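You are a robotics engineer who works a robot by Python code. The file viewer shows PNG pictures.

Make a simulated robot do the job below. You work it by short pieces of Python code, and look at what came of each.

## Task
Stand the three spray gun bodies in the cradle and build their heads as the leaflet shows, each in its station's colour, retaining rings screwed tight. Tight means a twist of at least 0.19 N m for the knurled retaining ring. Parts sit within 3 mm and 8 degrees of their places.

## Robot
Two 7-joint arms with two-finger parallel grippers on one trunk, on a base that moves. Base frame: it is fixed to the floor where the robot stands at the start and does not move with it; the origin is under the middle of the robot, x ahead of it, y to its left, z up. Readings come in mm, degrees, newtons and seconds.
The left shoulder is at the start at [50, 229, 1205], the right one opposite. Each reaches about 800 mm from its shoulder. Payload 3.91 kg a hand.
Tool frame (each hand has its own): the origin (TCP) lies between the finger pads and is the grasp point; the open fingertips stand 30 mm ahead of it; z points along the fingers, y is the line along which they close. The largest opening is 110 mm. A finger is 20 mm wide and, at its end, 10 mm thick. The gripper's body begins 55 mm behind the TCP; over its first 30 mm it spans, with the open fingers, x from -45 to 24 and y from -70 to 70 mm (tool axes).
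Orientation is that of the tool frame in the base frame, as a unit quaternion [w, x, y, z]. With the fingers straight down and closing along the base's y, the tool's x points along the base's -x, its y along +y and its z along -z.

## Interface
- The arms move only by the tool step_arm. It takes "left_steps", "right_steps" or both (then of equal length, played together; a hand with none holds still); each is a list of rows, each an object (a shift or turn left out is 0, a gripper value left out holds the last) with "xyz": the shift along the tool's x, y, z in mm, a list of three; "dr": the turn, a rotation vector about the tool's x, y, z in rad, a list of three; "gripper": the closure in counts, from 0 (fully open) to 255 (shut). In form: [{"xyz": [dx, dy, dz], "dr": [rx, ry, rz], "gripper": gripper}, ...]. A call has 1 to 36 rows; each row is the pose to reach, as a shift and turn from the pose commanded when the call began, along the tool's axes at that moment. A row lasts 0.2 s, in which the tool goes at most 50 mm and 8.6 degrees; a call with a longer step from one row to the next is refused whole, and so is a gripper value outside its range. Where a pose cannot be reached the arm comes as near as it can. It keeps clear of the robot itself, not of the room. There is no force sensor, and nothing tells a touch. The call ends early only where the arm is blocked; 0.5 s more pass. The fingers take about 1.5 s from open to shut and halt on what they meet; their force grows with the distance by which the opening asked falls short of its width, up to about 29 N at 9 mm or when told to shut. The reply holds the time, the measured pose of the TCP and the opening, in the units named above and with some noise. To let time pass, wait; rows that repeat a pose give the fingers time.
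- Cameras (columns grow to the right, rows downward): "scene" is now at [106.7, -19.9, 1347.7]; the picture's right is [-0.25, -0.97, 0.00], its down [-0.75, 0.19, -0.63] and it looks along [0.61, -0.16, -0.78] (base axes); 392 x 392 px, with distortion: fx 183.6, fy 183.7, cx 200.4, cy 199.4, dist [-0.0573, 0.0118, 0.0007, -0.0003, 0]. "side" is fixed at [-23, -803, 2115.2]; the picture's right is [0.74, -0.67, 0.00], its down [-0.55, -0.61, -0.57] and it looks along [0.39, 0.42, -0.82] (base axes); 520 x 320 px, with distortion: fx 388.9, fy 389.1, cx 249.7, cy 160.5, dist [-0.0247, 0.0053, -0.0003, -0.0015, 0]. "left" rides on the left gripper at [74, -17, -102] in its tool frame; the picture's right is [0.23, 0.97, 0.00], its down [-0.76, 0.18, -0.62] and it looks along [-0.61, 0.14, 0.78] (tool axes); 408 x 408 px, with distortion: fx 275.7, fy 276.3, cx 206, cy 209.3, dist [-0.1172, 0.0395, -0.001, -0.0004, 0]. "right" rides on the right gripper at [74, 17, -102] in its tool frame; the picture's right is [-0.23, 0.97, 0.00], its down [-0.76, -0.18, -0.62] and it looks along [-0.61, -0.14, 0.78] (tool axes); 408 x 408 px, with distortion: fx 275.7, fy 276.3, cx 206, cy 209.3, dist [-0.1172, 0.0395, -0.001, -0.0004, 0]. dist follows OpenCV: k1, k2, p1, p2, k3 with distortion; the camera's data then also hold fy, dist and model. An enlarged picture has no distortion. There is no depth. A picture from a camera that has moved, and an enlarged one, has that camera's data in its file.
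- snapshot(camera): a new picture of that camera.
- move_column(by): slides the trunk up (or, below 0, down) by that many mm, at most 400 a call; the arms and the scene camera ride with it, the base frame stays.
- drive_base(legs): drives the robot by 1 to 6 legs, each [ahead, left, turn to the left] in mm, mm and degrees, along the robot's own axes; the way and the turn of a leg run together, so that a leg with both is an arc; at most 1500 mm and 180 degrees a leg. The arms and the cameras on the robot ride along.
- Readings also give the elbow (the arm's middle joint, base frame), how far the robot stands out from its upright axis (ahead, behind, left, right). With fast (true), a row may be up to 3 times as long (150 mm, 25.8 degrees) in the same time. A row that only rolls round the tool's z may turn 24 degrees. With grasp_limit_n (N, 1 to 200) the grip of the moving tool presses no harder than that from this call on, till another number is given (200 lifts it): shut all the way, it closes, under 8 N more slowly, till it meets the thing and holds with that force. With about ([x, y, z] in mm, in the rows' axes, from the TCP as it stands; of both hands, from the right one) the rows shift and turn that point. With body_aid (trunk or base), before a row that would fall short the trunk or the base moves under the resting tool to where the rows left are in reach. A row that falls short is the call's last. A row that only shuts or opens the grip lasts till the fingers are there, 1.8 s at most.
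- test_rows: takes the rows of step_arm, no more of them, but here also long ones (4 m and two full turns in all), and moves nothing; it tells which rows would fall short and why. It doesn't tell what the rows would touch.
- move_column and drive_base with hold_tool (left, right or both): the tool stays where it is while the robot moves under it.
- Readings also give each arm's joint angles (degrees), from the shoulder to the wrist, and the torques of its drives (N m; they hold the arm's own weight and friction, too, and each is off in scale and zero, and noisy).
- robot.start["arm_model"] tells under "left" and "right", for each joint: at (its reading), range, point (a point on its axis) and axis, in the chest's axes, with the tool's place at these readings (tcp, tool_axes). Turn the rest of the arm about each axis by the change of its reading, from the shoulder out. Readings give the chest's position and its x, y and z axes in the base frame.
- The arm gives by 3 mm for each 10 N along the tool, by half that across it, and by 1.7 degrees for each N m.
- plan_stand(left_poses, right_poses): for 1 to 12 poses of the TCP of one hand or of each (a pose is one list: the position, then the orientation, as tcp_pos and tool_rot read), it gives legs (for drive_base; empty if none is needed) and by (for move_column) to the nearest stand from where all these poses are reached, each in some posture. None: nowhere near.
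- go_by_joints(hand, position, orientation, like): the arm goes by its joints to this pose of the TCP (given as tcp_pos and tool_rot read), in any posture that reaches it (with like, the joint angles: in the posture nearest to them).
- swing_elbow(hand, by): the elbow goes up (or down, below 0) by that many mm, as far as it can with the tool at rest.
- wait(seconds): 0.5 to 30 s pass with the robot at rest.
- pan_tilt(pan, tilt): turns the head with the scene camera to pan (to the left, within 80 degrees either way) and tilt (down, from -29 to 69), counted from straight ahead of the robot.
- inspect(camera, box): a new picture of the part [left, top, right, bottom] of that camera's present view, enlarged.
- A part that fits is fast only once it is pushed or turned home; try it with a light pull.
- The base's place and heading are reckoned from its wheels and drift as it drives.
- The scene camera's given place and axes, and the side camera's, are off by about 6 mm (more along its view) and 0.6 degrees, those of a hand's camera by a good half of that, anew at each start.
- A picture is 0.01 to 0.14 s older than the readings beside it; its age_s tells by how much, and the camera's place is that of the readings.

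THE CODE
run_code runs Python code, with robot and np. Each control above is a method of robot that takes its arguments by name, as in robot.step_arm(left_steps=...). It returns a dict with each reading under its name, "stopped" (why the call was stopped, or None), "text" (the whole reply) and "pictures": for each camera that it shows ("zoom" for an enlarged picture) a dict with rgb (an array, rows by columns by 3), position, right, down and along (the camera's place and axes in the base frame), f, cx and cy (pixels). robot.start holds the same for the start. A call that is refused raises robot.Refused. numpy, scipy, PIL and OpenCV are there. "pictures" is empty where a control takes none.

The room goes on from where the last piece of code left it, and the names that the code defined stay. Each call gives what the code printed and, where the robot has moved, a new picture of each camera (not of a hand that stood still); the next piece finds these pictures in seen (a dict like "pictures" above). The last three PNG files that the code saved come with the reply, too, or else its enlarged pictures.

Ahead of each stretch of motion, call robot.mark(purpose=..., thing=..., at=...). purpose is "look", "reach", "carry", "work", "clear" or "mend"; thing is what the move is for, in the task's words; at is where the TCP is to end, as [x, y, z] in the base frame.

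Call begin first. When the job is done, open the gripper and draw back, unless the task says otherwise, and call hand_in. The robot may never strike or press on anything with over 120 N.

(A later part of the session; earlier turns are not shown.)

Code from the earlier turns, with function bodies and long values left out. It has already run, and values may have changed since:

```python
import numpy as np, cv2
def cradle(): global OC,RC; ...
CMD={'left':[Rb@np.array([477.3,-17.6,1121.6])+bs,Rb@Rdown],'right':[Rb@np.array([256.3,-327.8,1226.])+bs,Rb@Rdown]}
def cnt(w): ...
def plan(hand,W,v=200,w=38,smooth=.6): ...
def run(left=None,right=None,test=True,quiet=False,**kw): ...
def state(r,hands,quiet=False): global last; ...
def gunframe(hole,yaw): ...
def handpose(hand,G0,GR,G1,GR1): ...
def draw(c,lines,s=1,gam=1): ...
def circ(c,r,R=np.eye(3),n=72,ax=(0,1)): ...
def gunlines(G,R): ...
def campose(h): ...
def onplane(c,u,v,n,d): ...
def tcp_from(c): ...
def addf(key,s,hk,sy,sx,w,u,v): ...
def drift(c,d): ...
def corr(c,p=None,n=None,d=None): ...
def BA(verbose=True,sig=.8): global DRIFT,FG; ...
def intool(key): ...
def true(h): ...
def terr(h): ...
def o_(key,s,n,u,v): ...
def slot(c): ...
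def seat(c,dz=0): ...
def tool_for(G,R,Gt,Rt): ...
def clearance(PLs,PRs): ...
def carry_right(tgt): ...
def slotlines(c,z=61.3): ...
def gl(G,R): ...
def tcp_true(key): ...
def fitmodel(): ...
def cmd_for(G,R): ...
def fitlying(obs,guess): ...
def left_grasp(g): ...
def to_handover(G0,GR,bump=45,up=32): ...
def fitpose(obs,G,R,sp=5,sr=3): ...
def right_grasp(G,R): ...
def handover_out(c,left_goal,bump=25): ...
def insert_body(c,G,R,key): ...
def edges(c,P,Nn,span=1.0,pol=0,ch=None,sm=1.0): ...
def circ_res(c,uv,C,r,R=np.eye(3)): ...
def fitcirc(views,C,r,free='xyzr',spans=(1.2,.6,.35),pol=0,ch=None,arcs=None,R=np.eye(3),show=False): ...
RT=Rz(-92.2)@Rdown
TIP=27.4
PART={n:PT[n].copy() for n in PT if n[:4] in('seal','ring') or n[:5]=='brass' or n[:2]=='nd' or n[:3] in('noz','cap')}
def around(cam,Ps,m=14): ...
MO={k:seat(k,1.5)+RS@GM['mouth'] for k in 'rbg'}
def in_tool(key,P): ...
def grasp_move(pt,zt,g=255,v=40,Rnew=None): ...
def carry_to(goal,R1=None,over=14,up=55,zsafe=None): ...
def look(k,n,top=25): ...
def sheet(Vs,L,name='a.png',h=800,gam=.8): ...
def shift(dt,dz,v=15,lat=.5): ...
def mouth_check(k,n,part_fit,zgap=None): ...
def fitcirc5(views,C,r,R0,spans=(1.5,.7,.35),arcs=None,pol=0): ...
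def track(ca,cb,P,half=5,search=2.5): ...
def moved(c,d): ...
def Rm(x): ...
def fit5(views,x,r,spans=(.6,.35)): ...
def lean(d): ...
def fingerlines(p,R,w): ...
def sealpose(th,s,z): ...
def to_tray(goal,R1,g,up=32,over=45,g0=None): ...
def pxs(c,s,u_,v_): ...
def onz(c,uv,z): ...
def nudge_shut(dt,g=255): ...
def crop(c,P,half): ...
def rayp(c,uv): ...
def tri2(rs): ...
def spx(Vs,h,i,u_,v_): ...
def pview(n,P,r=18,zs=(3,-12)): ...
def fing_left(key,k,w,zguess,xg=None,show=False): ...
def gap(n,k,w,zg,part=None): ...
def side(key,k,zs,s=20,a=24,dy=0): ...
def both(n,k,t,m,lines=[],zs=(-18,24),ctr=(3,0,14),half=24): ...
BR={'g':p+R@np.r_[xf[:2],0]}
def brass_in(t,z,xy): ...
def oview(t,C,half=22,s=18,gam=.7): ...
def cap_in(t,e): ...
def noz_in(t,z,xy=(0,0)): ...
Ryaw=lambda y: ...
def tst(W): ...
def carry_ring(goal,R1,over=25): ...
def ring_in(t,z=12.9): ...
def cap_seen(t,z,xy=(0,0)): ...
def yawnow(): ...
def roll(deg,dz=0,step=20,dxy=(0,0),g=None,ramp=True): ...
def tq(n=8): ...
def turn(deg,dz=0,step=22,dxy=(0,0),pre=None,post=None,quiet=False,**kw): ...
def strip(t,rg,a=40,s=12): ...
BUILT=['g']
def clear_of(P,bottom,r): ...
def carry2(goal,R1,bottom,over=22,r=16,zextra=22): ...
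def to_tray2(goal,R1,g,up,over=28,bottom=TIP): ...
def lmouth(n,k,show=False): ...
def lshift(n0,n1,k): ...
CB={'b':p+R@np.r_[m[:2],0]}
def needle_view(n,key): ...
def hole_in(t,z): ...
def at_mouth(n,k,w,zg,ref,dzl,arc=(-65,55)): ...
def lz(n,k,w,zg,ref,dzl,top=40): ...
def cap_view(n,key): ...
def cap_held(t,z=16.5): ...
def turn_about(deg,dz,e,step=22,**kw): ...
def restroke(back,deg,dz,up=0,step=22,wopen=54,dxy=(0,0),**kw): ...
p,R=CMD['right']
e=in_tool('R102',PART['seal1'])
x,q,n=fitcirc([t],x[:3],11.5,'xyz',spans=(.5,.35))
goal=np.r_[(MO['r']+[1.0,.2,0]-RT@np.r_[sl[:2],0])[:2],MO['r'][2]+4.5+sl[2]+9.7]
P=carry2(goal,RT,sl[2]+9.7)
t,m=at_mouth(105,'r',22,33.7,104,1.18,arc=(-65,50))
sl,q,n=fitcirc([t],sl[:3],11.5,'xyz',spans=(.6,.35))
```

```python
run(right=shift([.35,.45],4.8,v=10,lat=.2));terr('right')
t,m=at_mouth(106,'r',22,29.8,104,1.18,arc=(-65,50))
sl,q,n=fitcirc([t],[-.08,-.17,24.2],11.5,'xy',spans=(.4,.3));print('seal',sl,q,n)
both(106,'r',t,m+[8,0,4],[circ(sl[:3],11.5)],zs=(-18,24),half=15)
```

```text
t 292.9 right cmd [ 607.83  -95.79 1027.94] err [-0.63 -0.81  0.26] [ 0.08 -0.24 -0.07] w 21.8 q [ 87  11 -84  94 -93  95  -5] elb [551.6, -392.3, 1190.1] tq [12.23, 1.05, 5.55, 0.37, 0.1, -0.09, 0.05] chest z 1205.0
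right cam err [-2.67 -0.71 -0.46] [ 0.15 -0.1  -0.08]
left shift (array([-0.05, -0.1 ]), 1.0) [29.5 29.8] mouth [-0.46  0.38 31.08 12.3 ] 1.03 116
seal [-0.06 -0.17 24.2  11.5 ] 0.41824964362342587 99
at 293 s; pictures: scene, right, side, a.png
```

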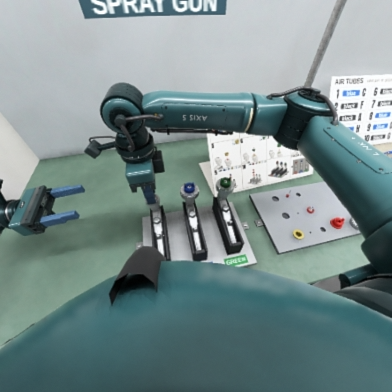

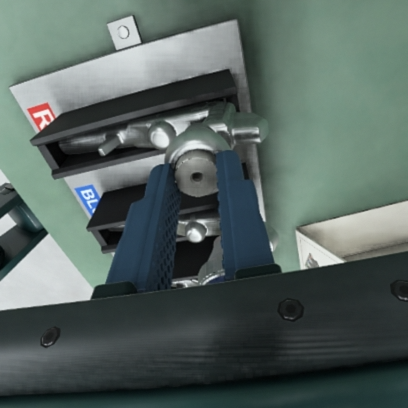

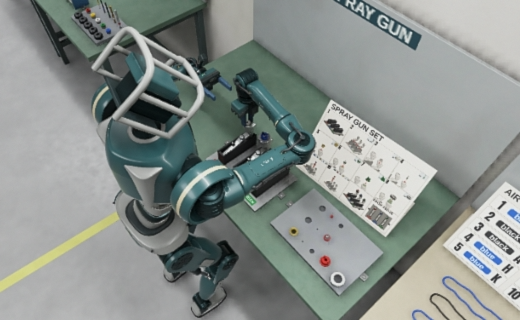

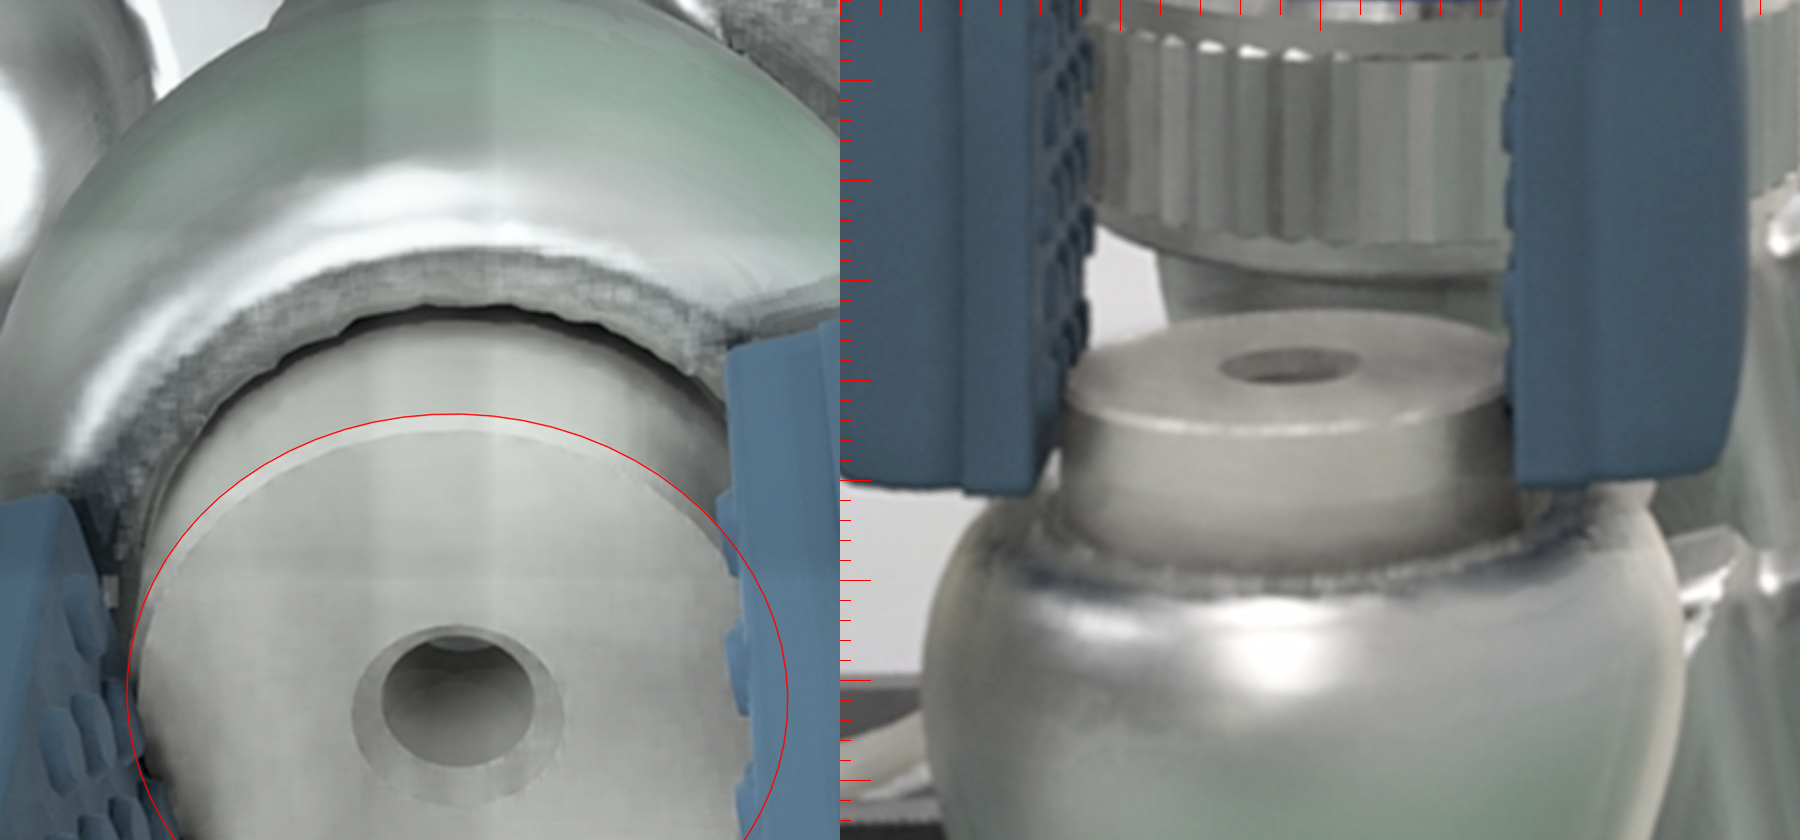

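```python
P=shift([-.1,.15],2.0,v=15);p,R=P[-1][:2]
run(right=P+[(p,R,cnt(31))])
robot.mark(purpose='clear',thing='white seal',at=list(map(float,p+[0,0,25])))
t,m=at_mouth(107,'r',31,27.8,104,1.18,arc=(-65,65))
CB['r']=p+R@np.r_[m[:2],0];print(CB)
both(107,'r',t,m[:3]+[0,0,4],[circ(m[:3]+[0,0,18.4],11.5)],zs=(-18,24),half=20)
```

```text
t 294.0 right cmd [ 607.97  -95.89 1025.94] err [-0.87 -0.81  0.26] [ 0.16 -0.17 -0.07] w 30.9 q [ 87  11 -84  94 -93  95  -5] elb [549.2, -388.8, 1189.5] tq [12.29, 0.84, 5.91, 0.14, 0.05, -0.04, 0.03] chest z 1205.0
left shift (array([-0.1 , -0.05]), 1.0) [27.1 27.4] mouth [-0.38  0.33 28.63 12.3 ] 1.02 104
{'b': array([ 604.77, -191.69, 1026.99]), 'r': array([ 608.29,  -96.29, 1025.94])}
at 294 s; pictures: scene, right, side, a.png
```

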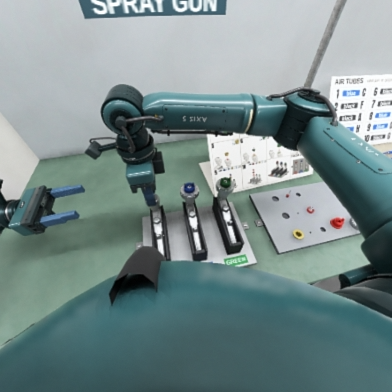

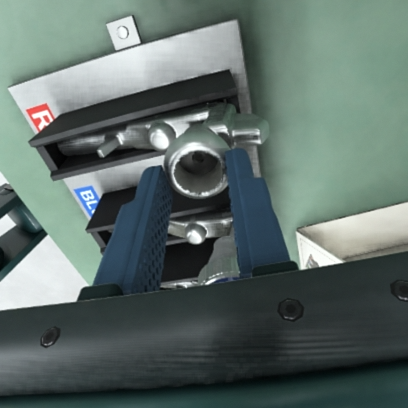

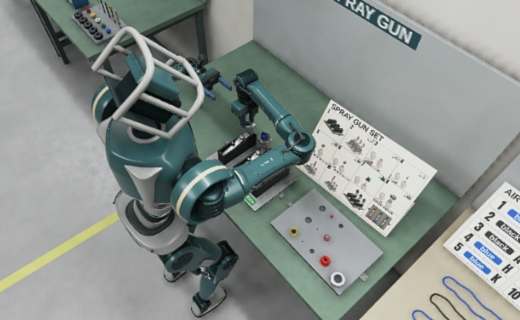

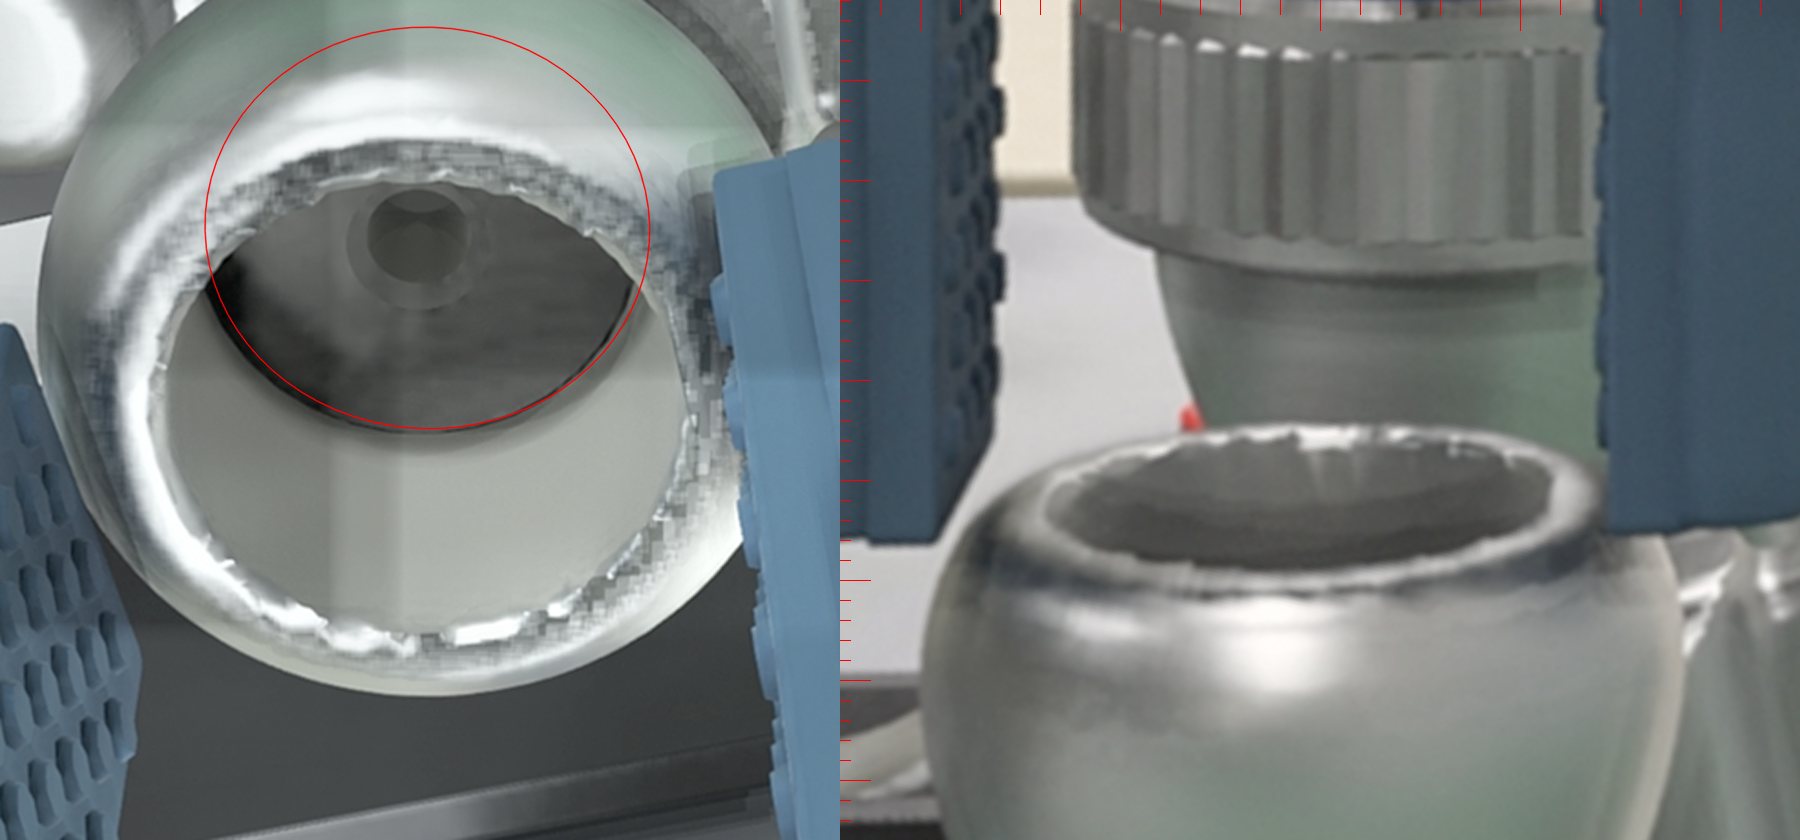

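```python
goal=PART['ndR']+[0,0,-15.8+TIP]+[1.,1.2,0]
robot.mark(purpose='reach',thing='red needle',at=list(map(float,goal)))
P=to_tray2(goal,RT,cnt(22),up=24,over=42);print(len(P))
run(right=P);terr('right')
t=needle_view(108,'ndR');e=in_tool('R108',PART['ndR']);print(e)
xc,q,n=fitcirc([t],e+[.4,0,28],4.43,'xy',arcs=[(110,250)],spans=(1.5,.7,.35));print('collar',xc,q,n)
sheet([t,t],([],[circ(xc[:3],4.43),[xc[:3]-[0,0,28]]]),'a.png',h=700)
```

```text
clearance over built heads [18.8, 18.4]
18
t 297.9 right cmd [ 611.71 -536.32  915.29] err [-0.31 -0.68 -0.69] [ 0.16 -0.17 -0.07] w 21.5 q [ 70  74 -84  99 -98  77 -63] elb [337.5, -646.8, 1171.2] tq [8.12, 4.83, 5.64, 0.53, 0.01, -0.1, 0.07] chest z 1205.3
right cam err [-0.13 -1.2  -0.94] [ 0.19 -0.03 -0.11]
[-0.07 -0.87 10.66]
collar [ 0.88  0.07 38.66  4.43] 1.346619371020845 95
at 298 s; pictures: scene, right, side, a.png
```

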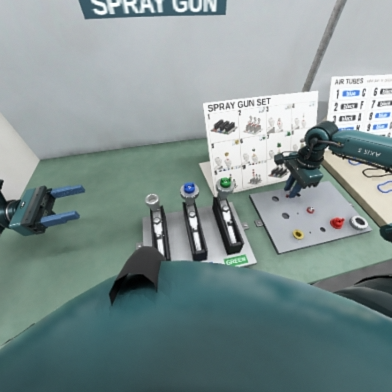

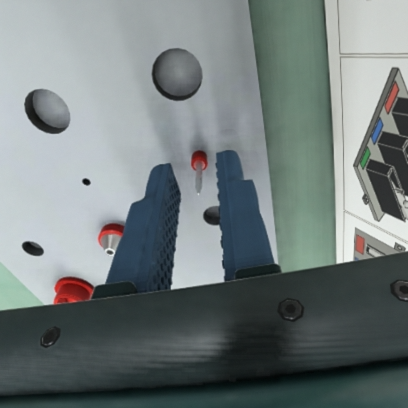

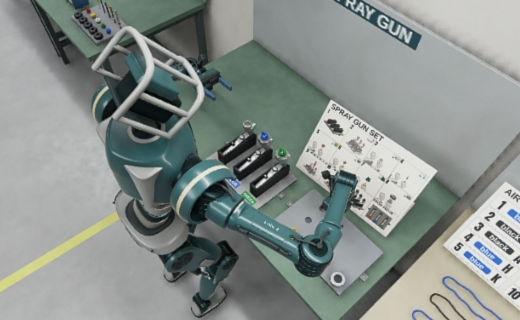

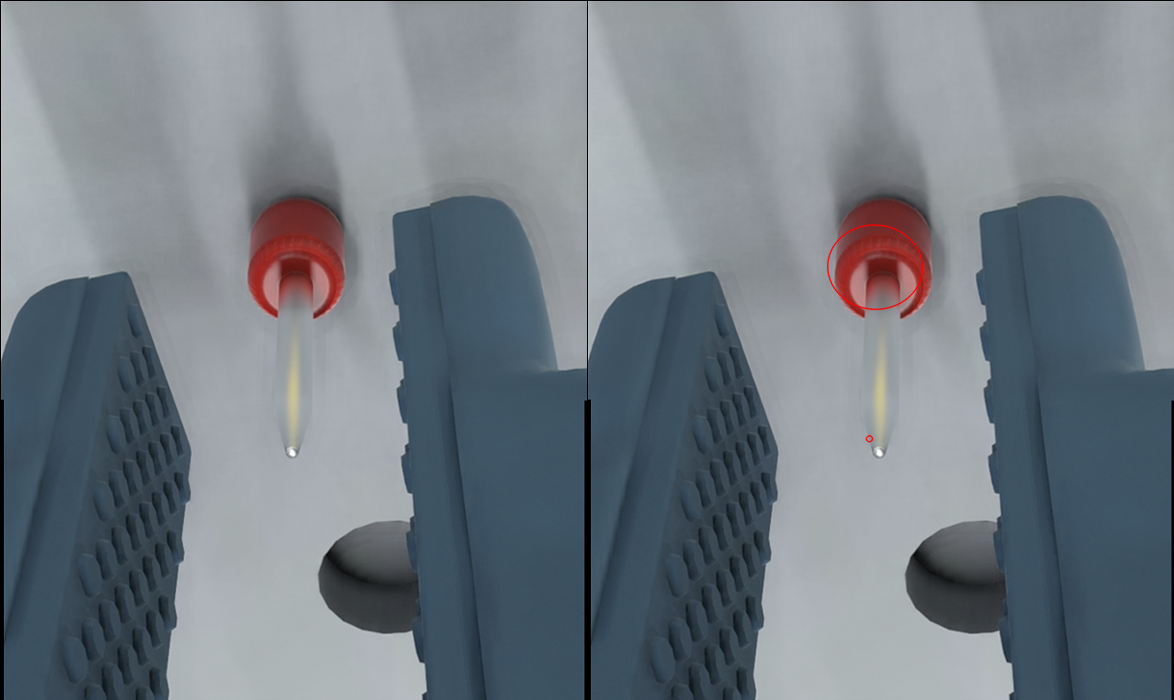

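```python
xc,q,n=fitcirc([t],[-.3,.65,38.66],4.43,'xy',arcs=[(100,260)],spans=(.6,.35));print('collar',xc,q,n)
run(right=nudge_shut([0,xc[1]*.6,0]),grasp_limit_n=12)
t=needle_view(109,'ndR')
assert 1<last['right_width']<2.6
goal=np.r_[(CB['r']+[-.4,-.3,0]-RT@np.r_[xc[0],-.1,0])[:2],MO['r'][2]+57.5+2]
robot.mark(purpose='carry',thing='red needle',at=list(map(float,np.r_[goal[:2],1030])))
run(right=carry2(goal,RT,58,r=5,zextra=17));terr('right')
t,z=lz(110,'r',1.8,58,104,1.18,top=38)
m,q,nn=fitcirc([t],[0,0,z],12.3,'xy',arcs=[(-100,100)],spans=(1.8,.8,.4),pol=1);print('mouth',m,q,nn)
h,q,n=fitcirc([t],m[:3]+[-.3,-.4,19.1],2.63,'xy',spans=(1.2,.6,.35),pol=1);print('hole',h,q,n)
e,q,n=fitcirc([t],[xc[0],-.1,56.6],2.2,'xy',arcs=[(-80,80)],spans=(1,.5,.35));print('end',e,q,n)
both(110,'r',t,m[:3]+[0,0,8],[circ(m[:3],12.3),circ(h[:3],2.63),circ(e[:3],2.2)],zs=(-10,34),half=18)
```

```text
collar [-0.55  0.49 38.66  4.43] 0.45735567225654267 96
t 299.2 right cmd [ 612.   -536.33  915.29] err [-0.5  -0.67 -0.59] [ 0.16 -0.17 -0.07] w 2.0 q [ 70  74 -84  99 -98  77 -63] elb [337.5, -646.8, 1171.2] tq [8.08, 4.22, 5.5, 0.4, 0.07, -0.06, 0.04] chest z 1205.3
clearance over built heads [16.3, 14.9]
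t 303.5 right cmd [ 608.01  -96.04 1056.52] err [-0.51 -1.06 -0.92] [ 0.16 -0.17 -0.07] w 2.1 q [ 93  11 -86  94 -87  95  -5] elb [547.9, -391.4, 1221.5] tq [12.23, 1.56, 5.58, -0.07, -0.05, -0.12, 0.08] chest z 1205.0
right cam err [-0.96 -2.86  0.27] [ 0.15 -0.03 -0.06]
left shift (array([ 0. , -0.1]), 0.99) [58.2 54.3] mouth z 57.68
mouth [ 1.57 -0.11 57.68 12.3 ] 1.176155374536946 106
hole [ 1.28 -0.37 76.78  2.63] 0.4504754087735551 120
end [-0.8  -0.14 56.6   2.2 ] 0.20173746588155916 120
at 303 s; pictures: scene, right, side, a.png
```

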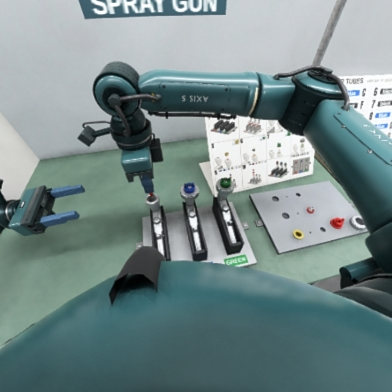

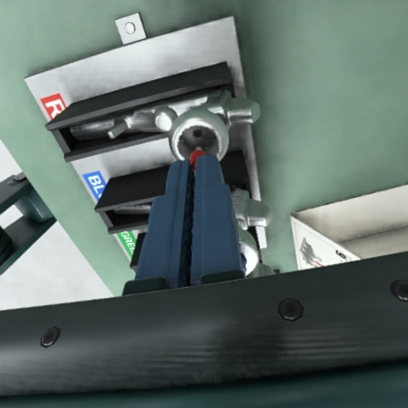

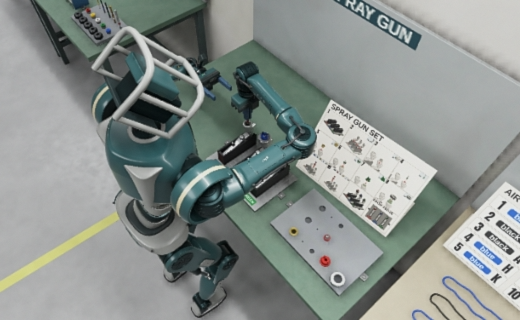

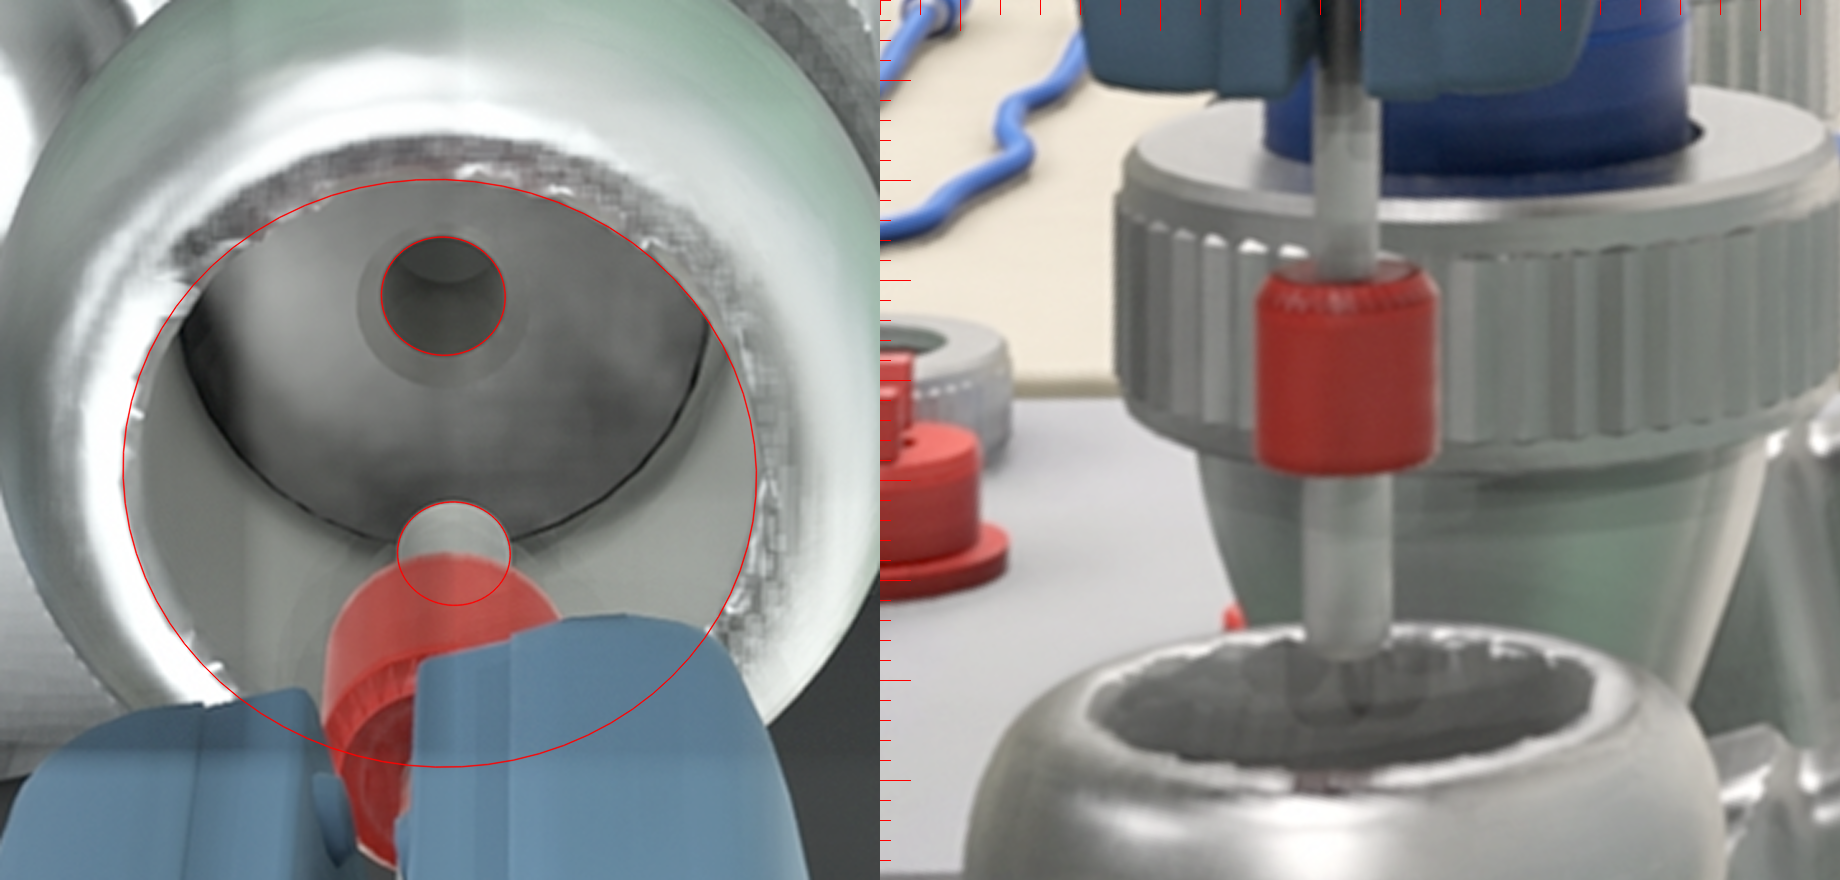

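```python
run(right=shift([1.1,-.2],28.6,v=28,lat=.3));e_,_=terr('right')
t,z=lz(111,'r',1.8,30,104,1.18,top=30)
both(111,'r',t,[0,0,38],[circ(np.array([-.5,0,38.66]),4.43)],zs=(-10,34),half=18)
```

```text
t 305.1 right cmd [ 607.85  -94.94 1027.92] err [-0.45 -1.36 -0.32] [ 0.16 -0.17 -0.07] w 2.1 q [ 90  11 -88  94 -90  92  -5] elb [547.6, -389.9, 1205.4] tq [12.09, 1.34, 5.53, -0.05, -0.05, -0.13, 0.02] chest z 1205.0
right cam err [-1.21 -0.46 -1.83] [ 0.14 -0.08 -0.13]
left shift (array([-0.05, -0.05]), 0.98) [28.4 28.6] mouth z 29.88
at 305 s; pictures: scene, right, side, a.png
```

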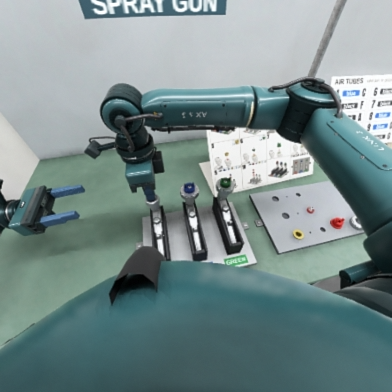

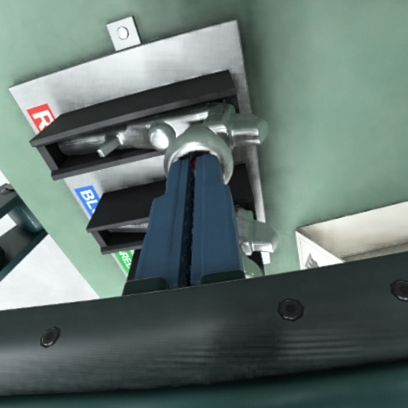

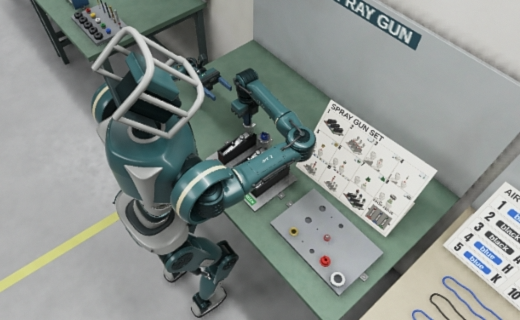

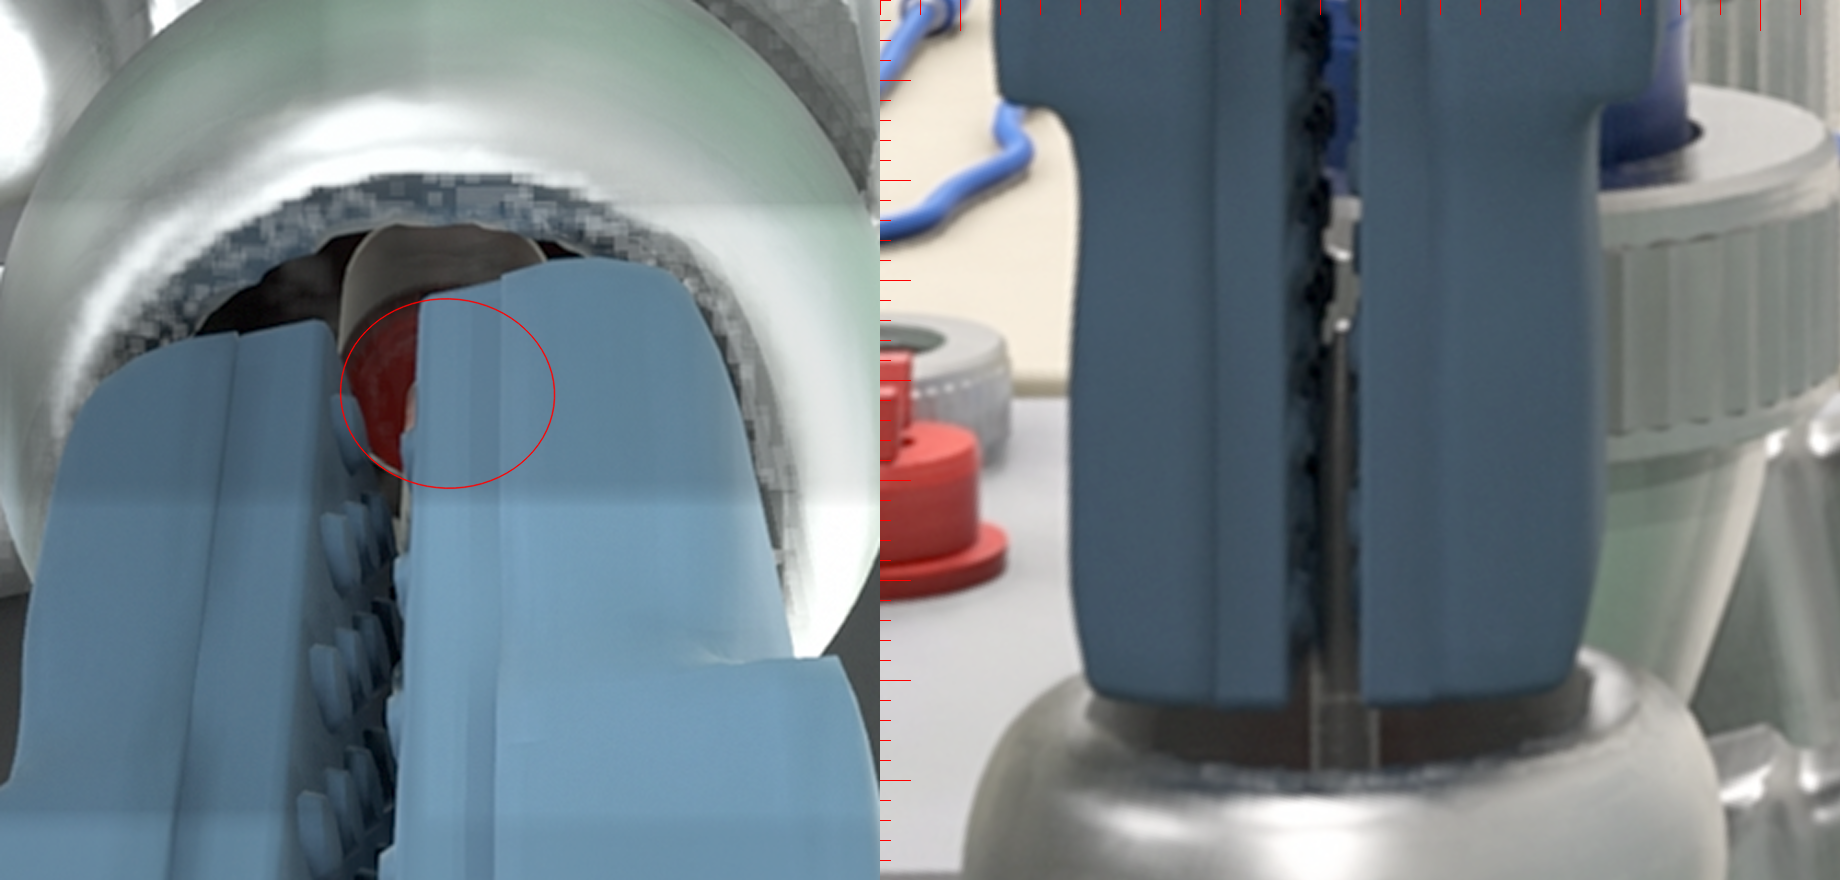

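```python
p,R=CMD['right']
robot.mark(purpose='clear',thing='red needle',at=list(map(float,p+[0,0,26])))
run(right=[(p,R,cnt(16))],quiet=True,grasp_limit_n=200)
Vs=look('r',112,top=30);t=intool('R112');both(112,'r',t,[0,0,z+8],[],zs=(-10,34),half=18)
goal=PART['brass1']+[0,0,-5.5+TIP]+[1.2,1.0,.6]
robot.mark(purpose='reach',thing='brass seat',at=list(map(float,goal)))
P=to_tray2(goal,RT,cnt(44),up=26,over=42);print(len(P))
run(right=P);terr('right')
t=pview(113,PART['brass1']);e=in_tool('R113',PART['brass1']);print(e)
xf,q,n=fitcirc([t],e,15.5,'xyz',spans=(1.5,.7,.35));print(xf,q,n)
sheet([t,t],([],[circ(xf[:3],xf[3])]),'b.png',h=600)
```

```text
clearance over built heads [19.3, 18.8]
18
t 309.7 right cmd [ 469.92 -485.89  897.01] err [-0.82 -0.11  0.89] [-0.   -0.16 -0.07] w 43.8 q [  68   92  -96  131 -108   69  -46] elb [249.0, -661.4, 1198.8] tq [3.75, 4.11, 4.15, 1.51, 0.01, -0.07, 0.1] chest z 1204.3
right cam err [-0.73 -0.31 -1.58] [ 0.03 -0.09 -0.11]
[-0.72 -0.47 20.92]
[-0.61 -0.05 22.72 15.5 ] 0.23635982809681705 120
at 310 s; pictures: scene, right, side, a.png, b.png
```

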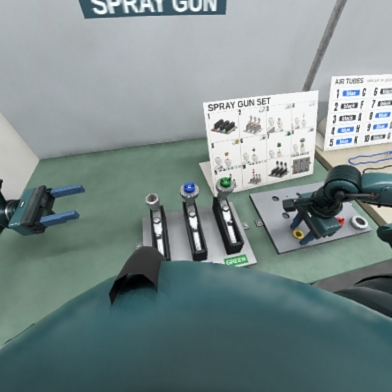

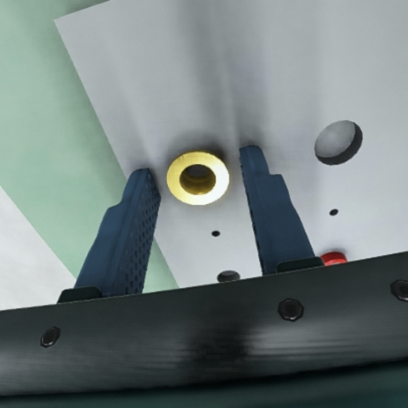

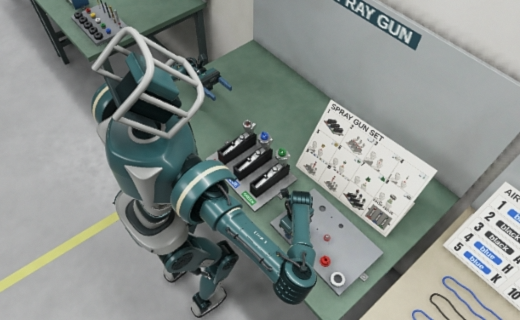

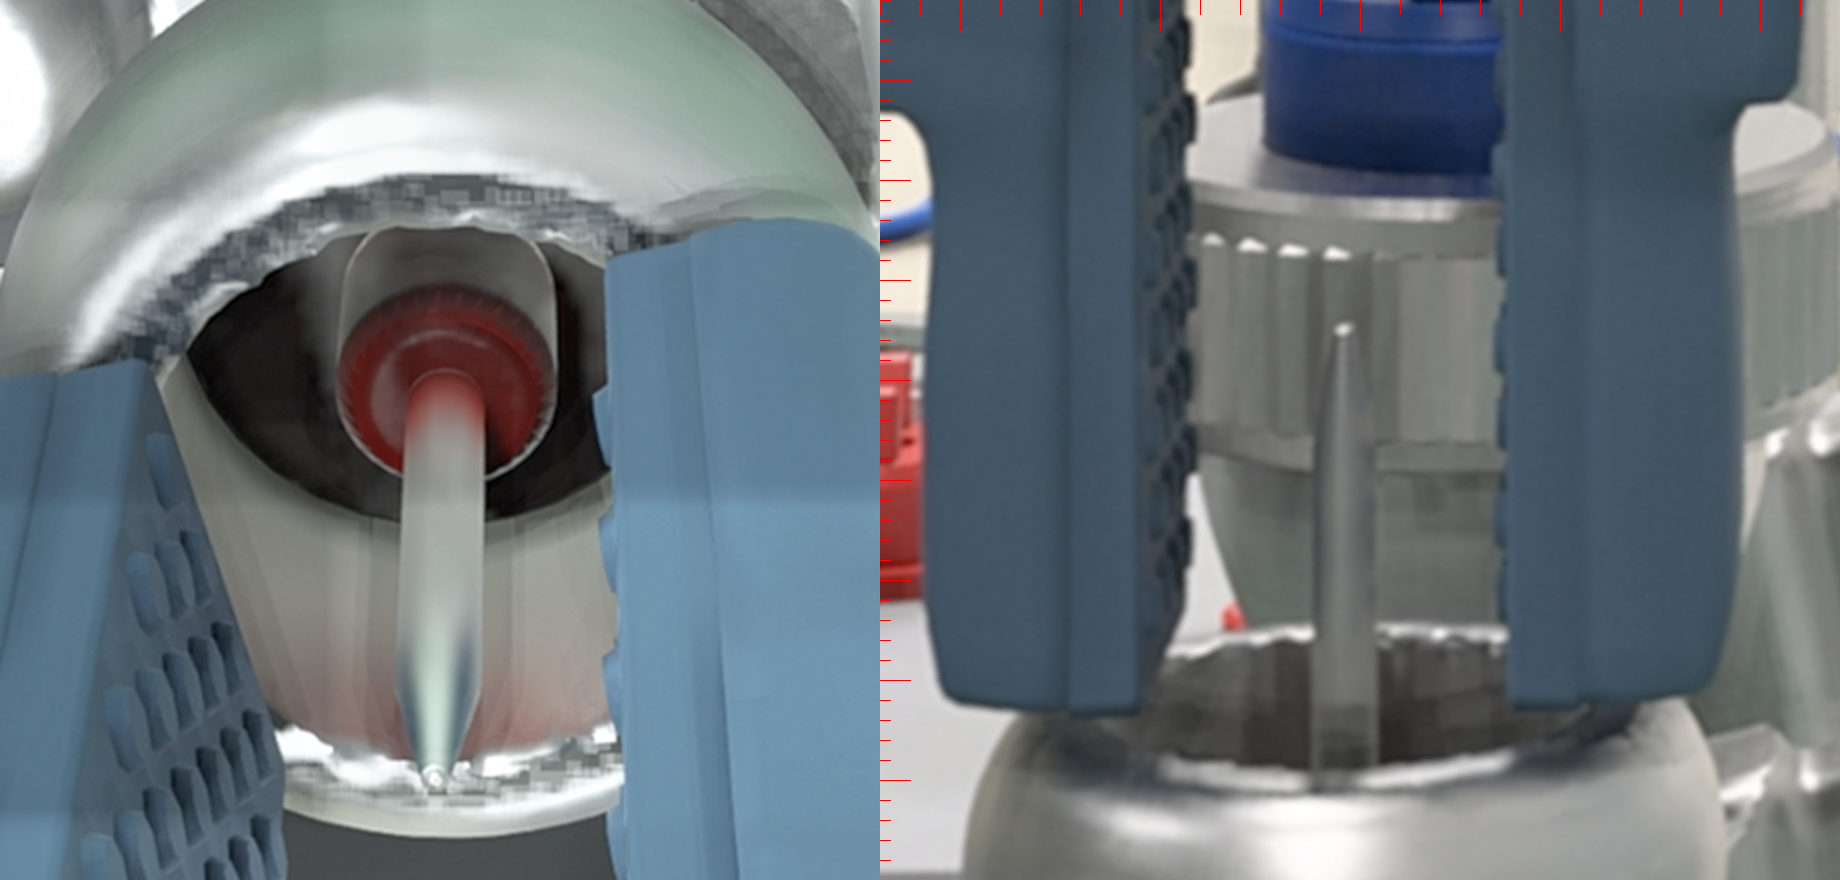

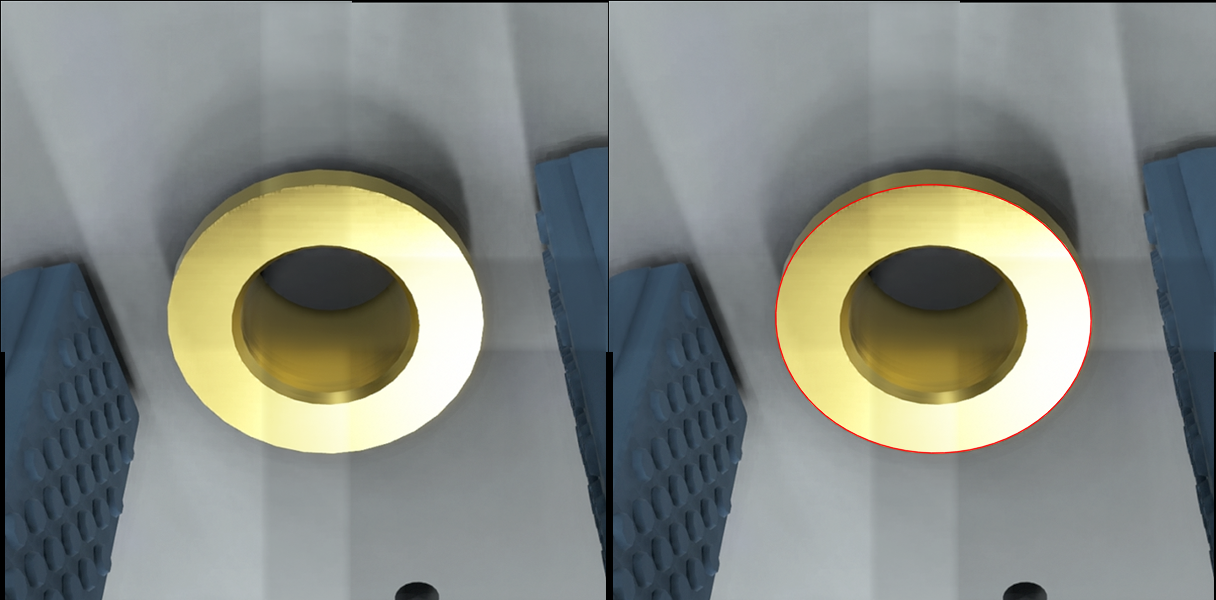

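```python
p,R=CMD['right'];run(right=[(p,R,255)])
t=pview(114,PART['brass1']);xf,q,n=fitcirc([t],xf[:3],15.5,'xyz',spans=(1.,.6,.35));print(xf,q,n)
assert 28.5<last['right_width']<30.5
goal=np.r_[(np.array([608.0,-95.9,0])-RT@np.r_[xf[:2],0])[:2],MO['r'][2]+3.5+xf[2]+17.1]
robot.mark(purpose='carry',thing='brass seat',at=list(map(float,np.r_[goal[:2],1025])))
P=carry2(goal,RT,xf[2]+17.1,over=30,zextra=18)
print([np.round(x[0]-[goal[0],goal[1],997+xf[2]+17.1]).tolist() for x in P[-7:]])
run(right=P);terr('right')
t,m=at_mouth(115,'r',29.5,42,104,1.18)
xf,q,n=fitcirc([t],xf[:3],15.5,'xyz',spans=(.6,.35));print('flange',xf,q,n)
both(115,'r',t,m+[6,0,0],[circ(m,12.3)],zs=(-18,24),half=18)
```

```text
t 310.5 right cmd [ 469.92 -485.89  897.01] err [-0.92  0.09  0.99] [-0.   -0.16 -0.07] w 29.5 q [  68   92  -96  131 -108   69  -46] elb [247.7, -657.8, 1196.5] tq [3.97, 4.44, 4.09, 1.22, 0.07, -0.04, 0.03] chest z 1204.3
[-0.88 -0.24 22.81 15.5 ] 0.25662014835072383 108
clearance over built heads [16.8, 15.7]
[[-0.0, -33.0, 42.0], [-0.0, -12.0, 35.0], [-0.0, -1.0, 27.0], [-0.0, -0.0, 19.0], [-0.0, -0.0, 10.0], [-0.0, -0.0, 5.0], [-0.0, -0.0, 4.0]]
t 315.1 right cmd [ 608.27  -95.03 1040.43] err [ 0.33 -1.07  1.37] [ 0.08 -0.24 -0.07] w 29.5 q [ 92  11 -87  94 -88  93  -5] elb [551.9, -391.6, 1217.1] tq [12.07, 1.2, 5.69, -0.6, -0.05, -0.15, 0.01] chest z 1204.2
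right cam err [-0.89 -1.94  0.17] [ 0.06 -0.06 -0.07]
left shift (array([-0.05, -0.05]), 1.0) [42.4 42.6] mouth [-0.35 -0.57 43.88 12.3 ] 0.86 108
flange [-0.85 -0.26 22.82 15.5 ] 0.369302257770237 111
at 315 s; pictures: scene, right, side, a.png
```

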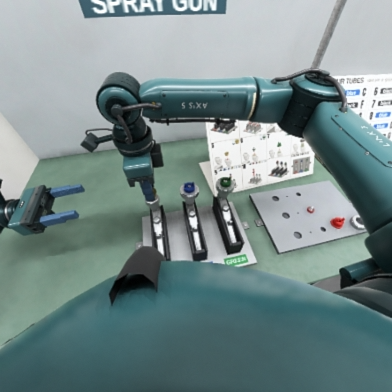

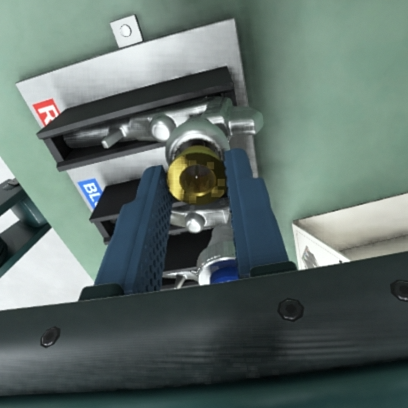

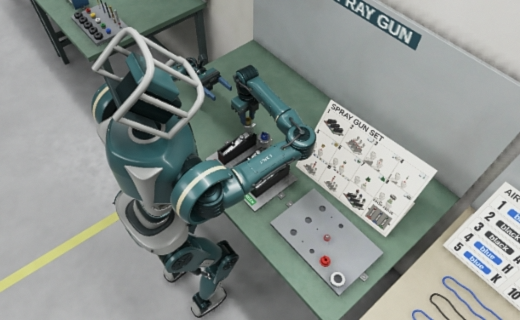

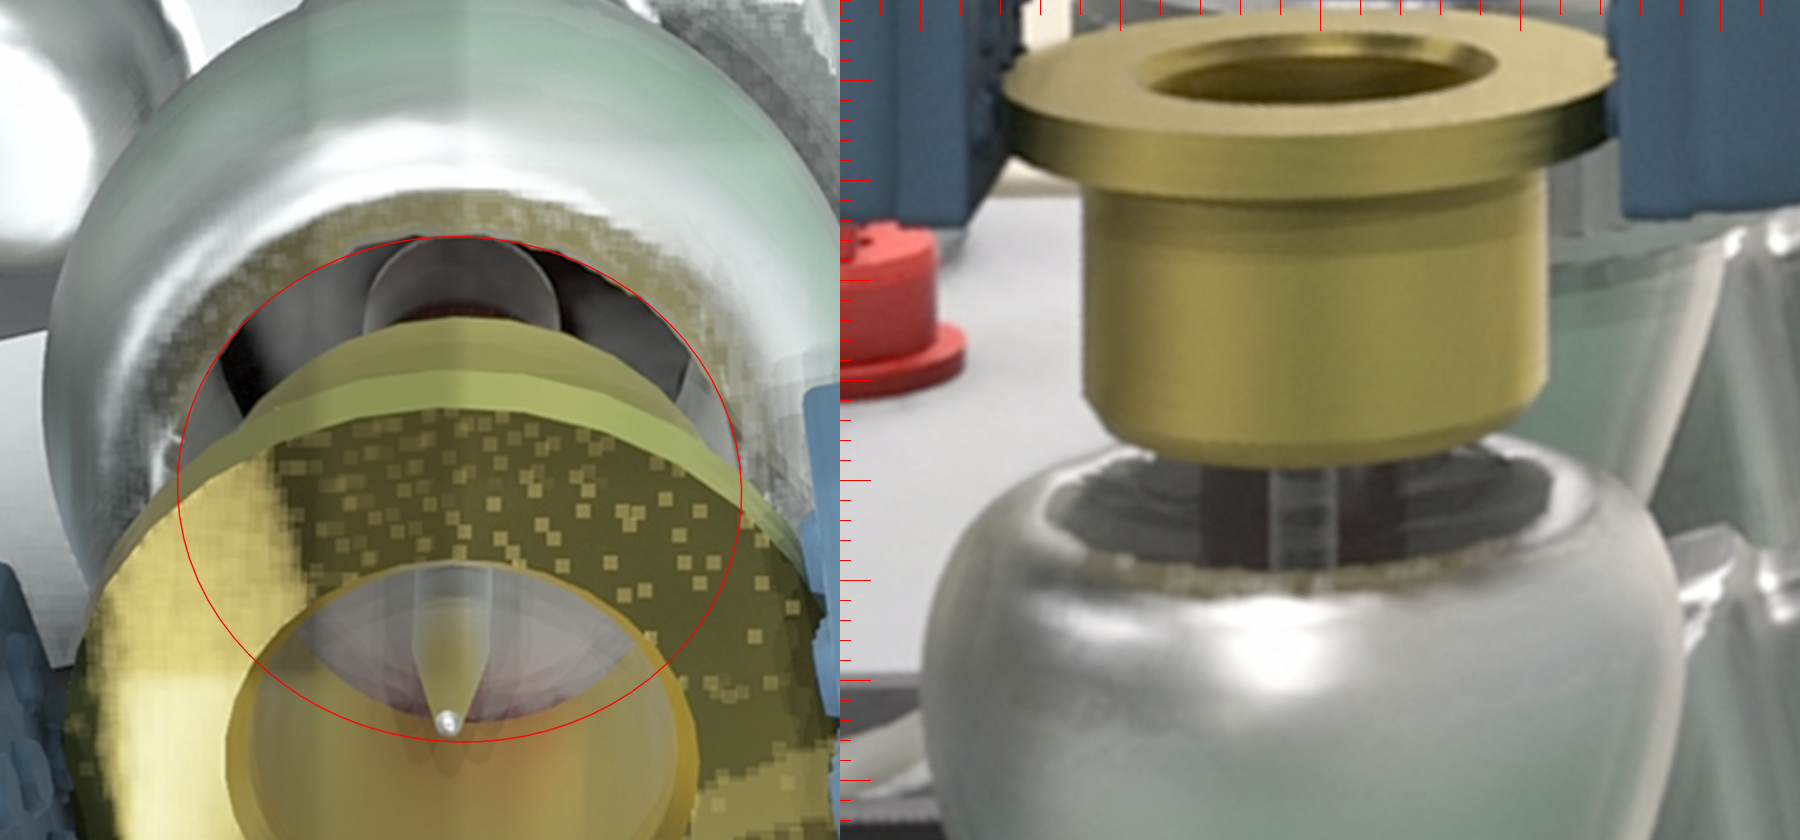

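```python
run(right=shift([.35,-.3],15.0,v=16,lat=.12));terr('right')
t,m=at_mouth(116,'r',29.5,28,104,1.18)
both(116,'r',t,[3,0,m[2]],[],zs=(-18,24),half=20)
if m[2]<30.6:
    p,R=CMD['right'];robot.mark(purpose='clear',thing='brass seat',at=list(map(float,p+[0,0,28])))
    run(right=[(p,R,cnt(40))],quiet=True)
    t,z=lz(117,'r',40,28,104,1.18,top=28)
    b,q,n=fitcirc([t],[-.8,-.2,z],15.5,'xy',spans=(1.2,.7,.35),arcs=[(-60,60)],pol=1);print('brass foot',b,q)
    both(117,'r',t,[3,0,z],[circ(b[:3]-[0,0,3],15.5)],zs=(-18,24),half=22);BR['r']=p+R@np.r_[b[:2],0];print(BR)
```

```text
t 316.8 right cmd [ 607.99  -94.67 1025.43] err [-0.39 -0.73  0.87] [-0.   -0.16 -0.07] w 29.5 q [ 91  11 -89  94 -89  92  -5] elb [547.6, -386.7, 1207.5] tq [11.9, 0.77, 5.56, -0.46, 0.01, -0.16, 0.04] chest z 1204.2
right cam err [-0.91 -0.96 -0.17] [ 0.09 -0.07 -0.01]
left shift (array([-0.1 , -0.15]), 0.99) [26.5 26.8] mouth [-0.29  0.02 28.13 12.3 ] 1.63 94
left shift (array([-0.15, -0.05]), 0.99) [26.5 26.8] mouth z 28.03
brass foot [-0.9  -0.09 28.03 15.5 ] 0.27015918461307775
{'g': array([ 600.03, -286.16, 1024.88]), 'b': array([ 604.15, -190.95, 1024.87]), 'r': array([ 607.86,  -95.56, 1025.43])}
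at 317 s; pictures: scene, right, side, a.png
```

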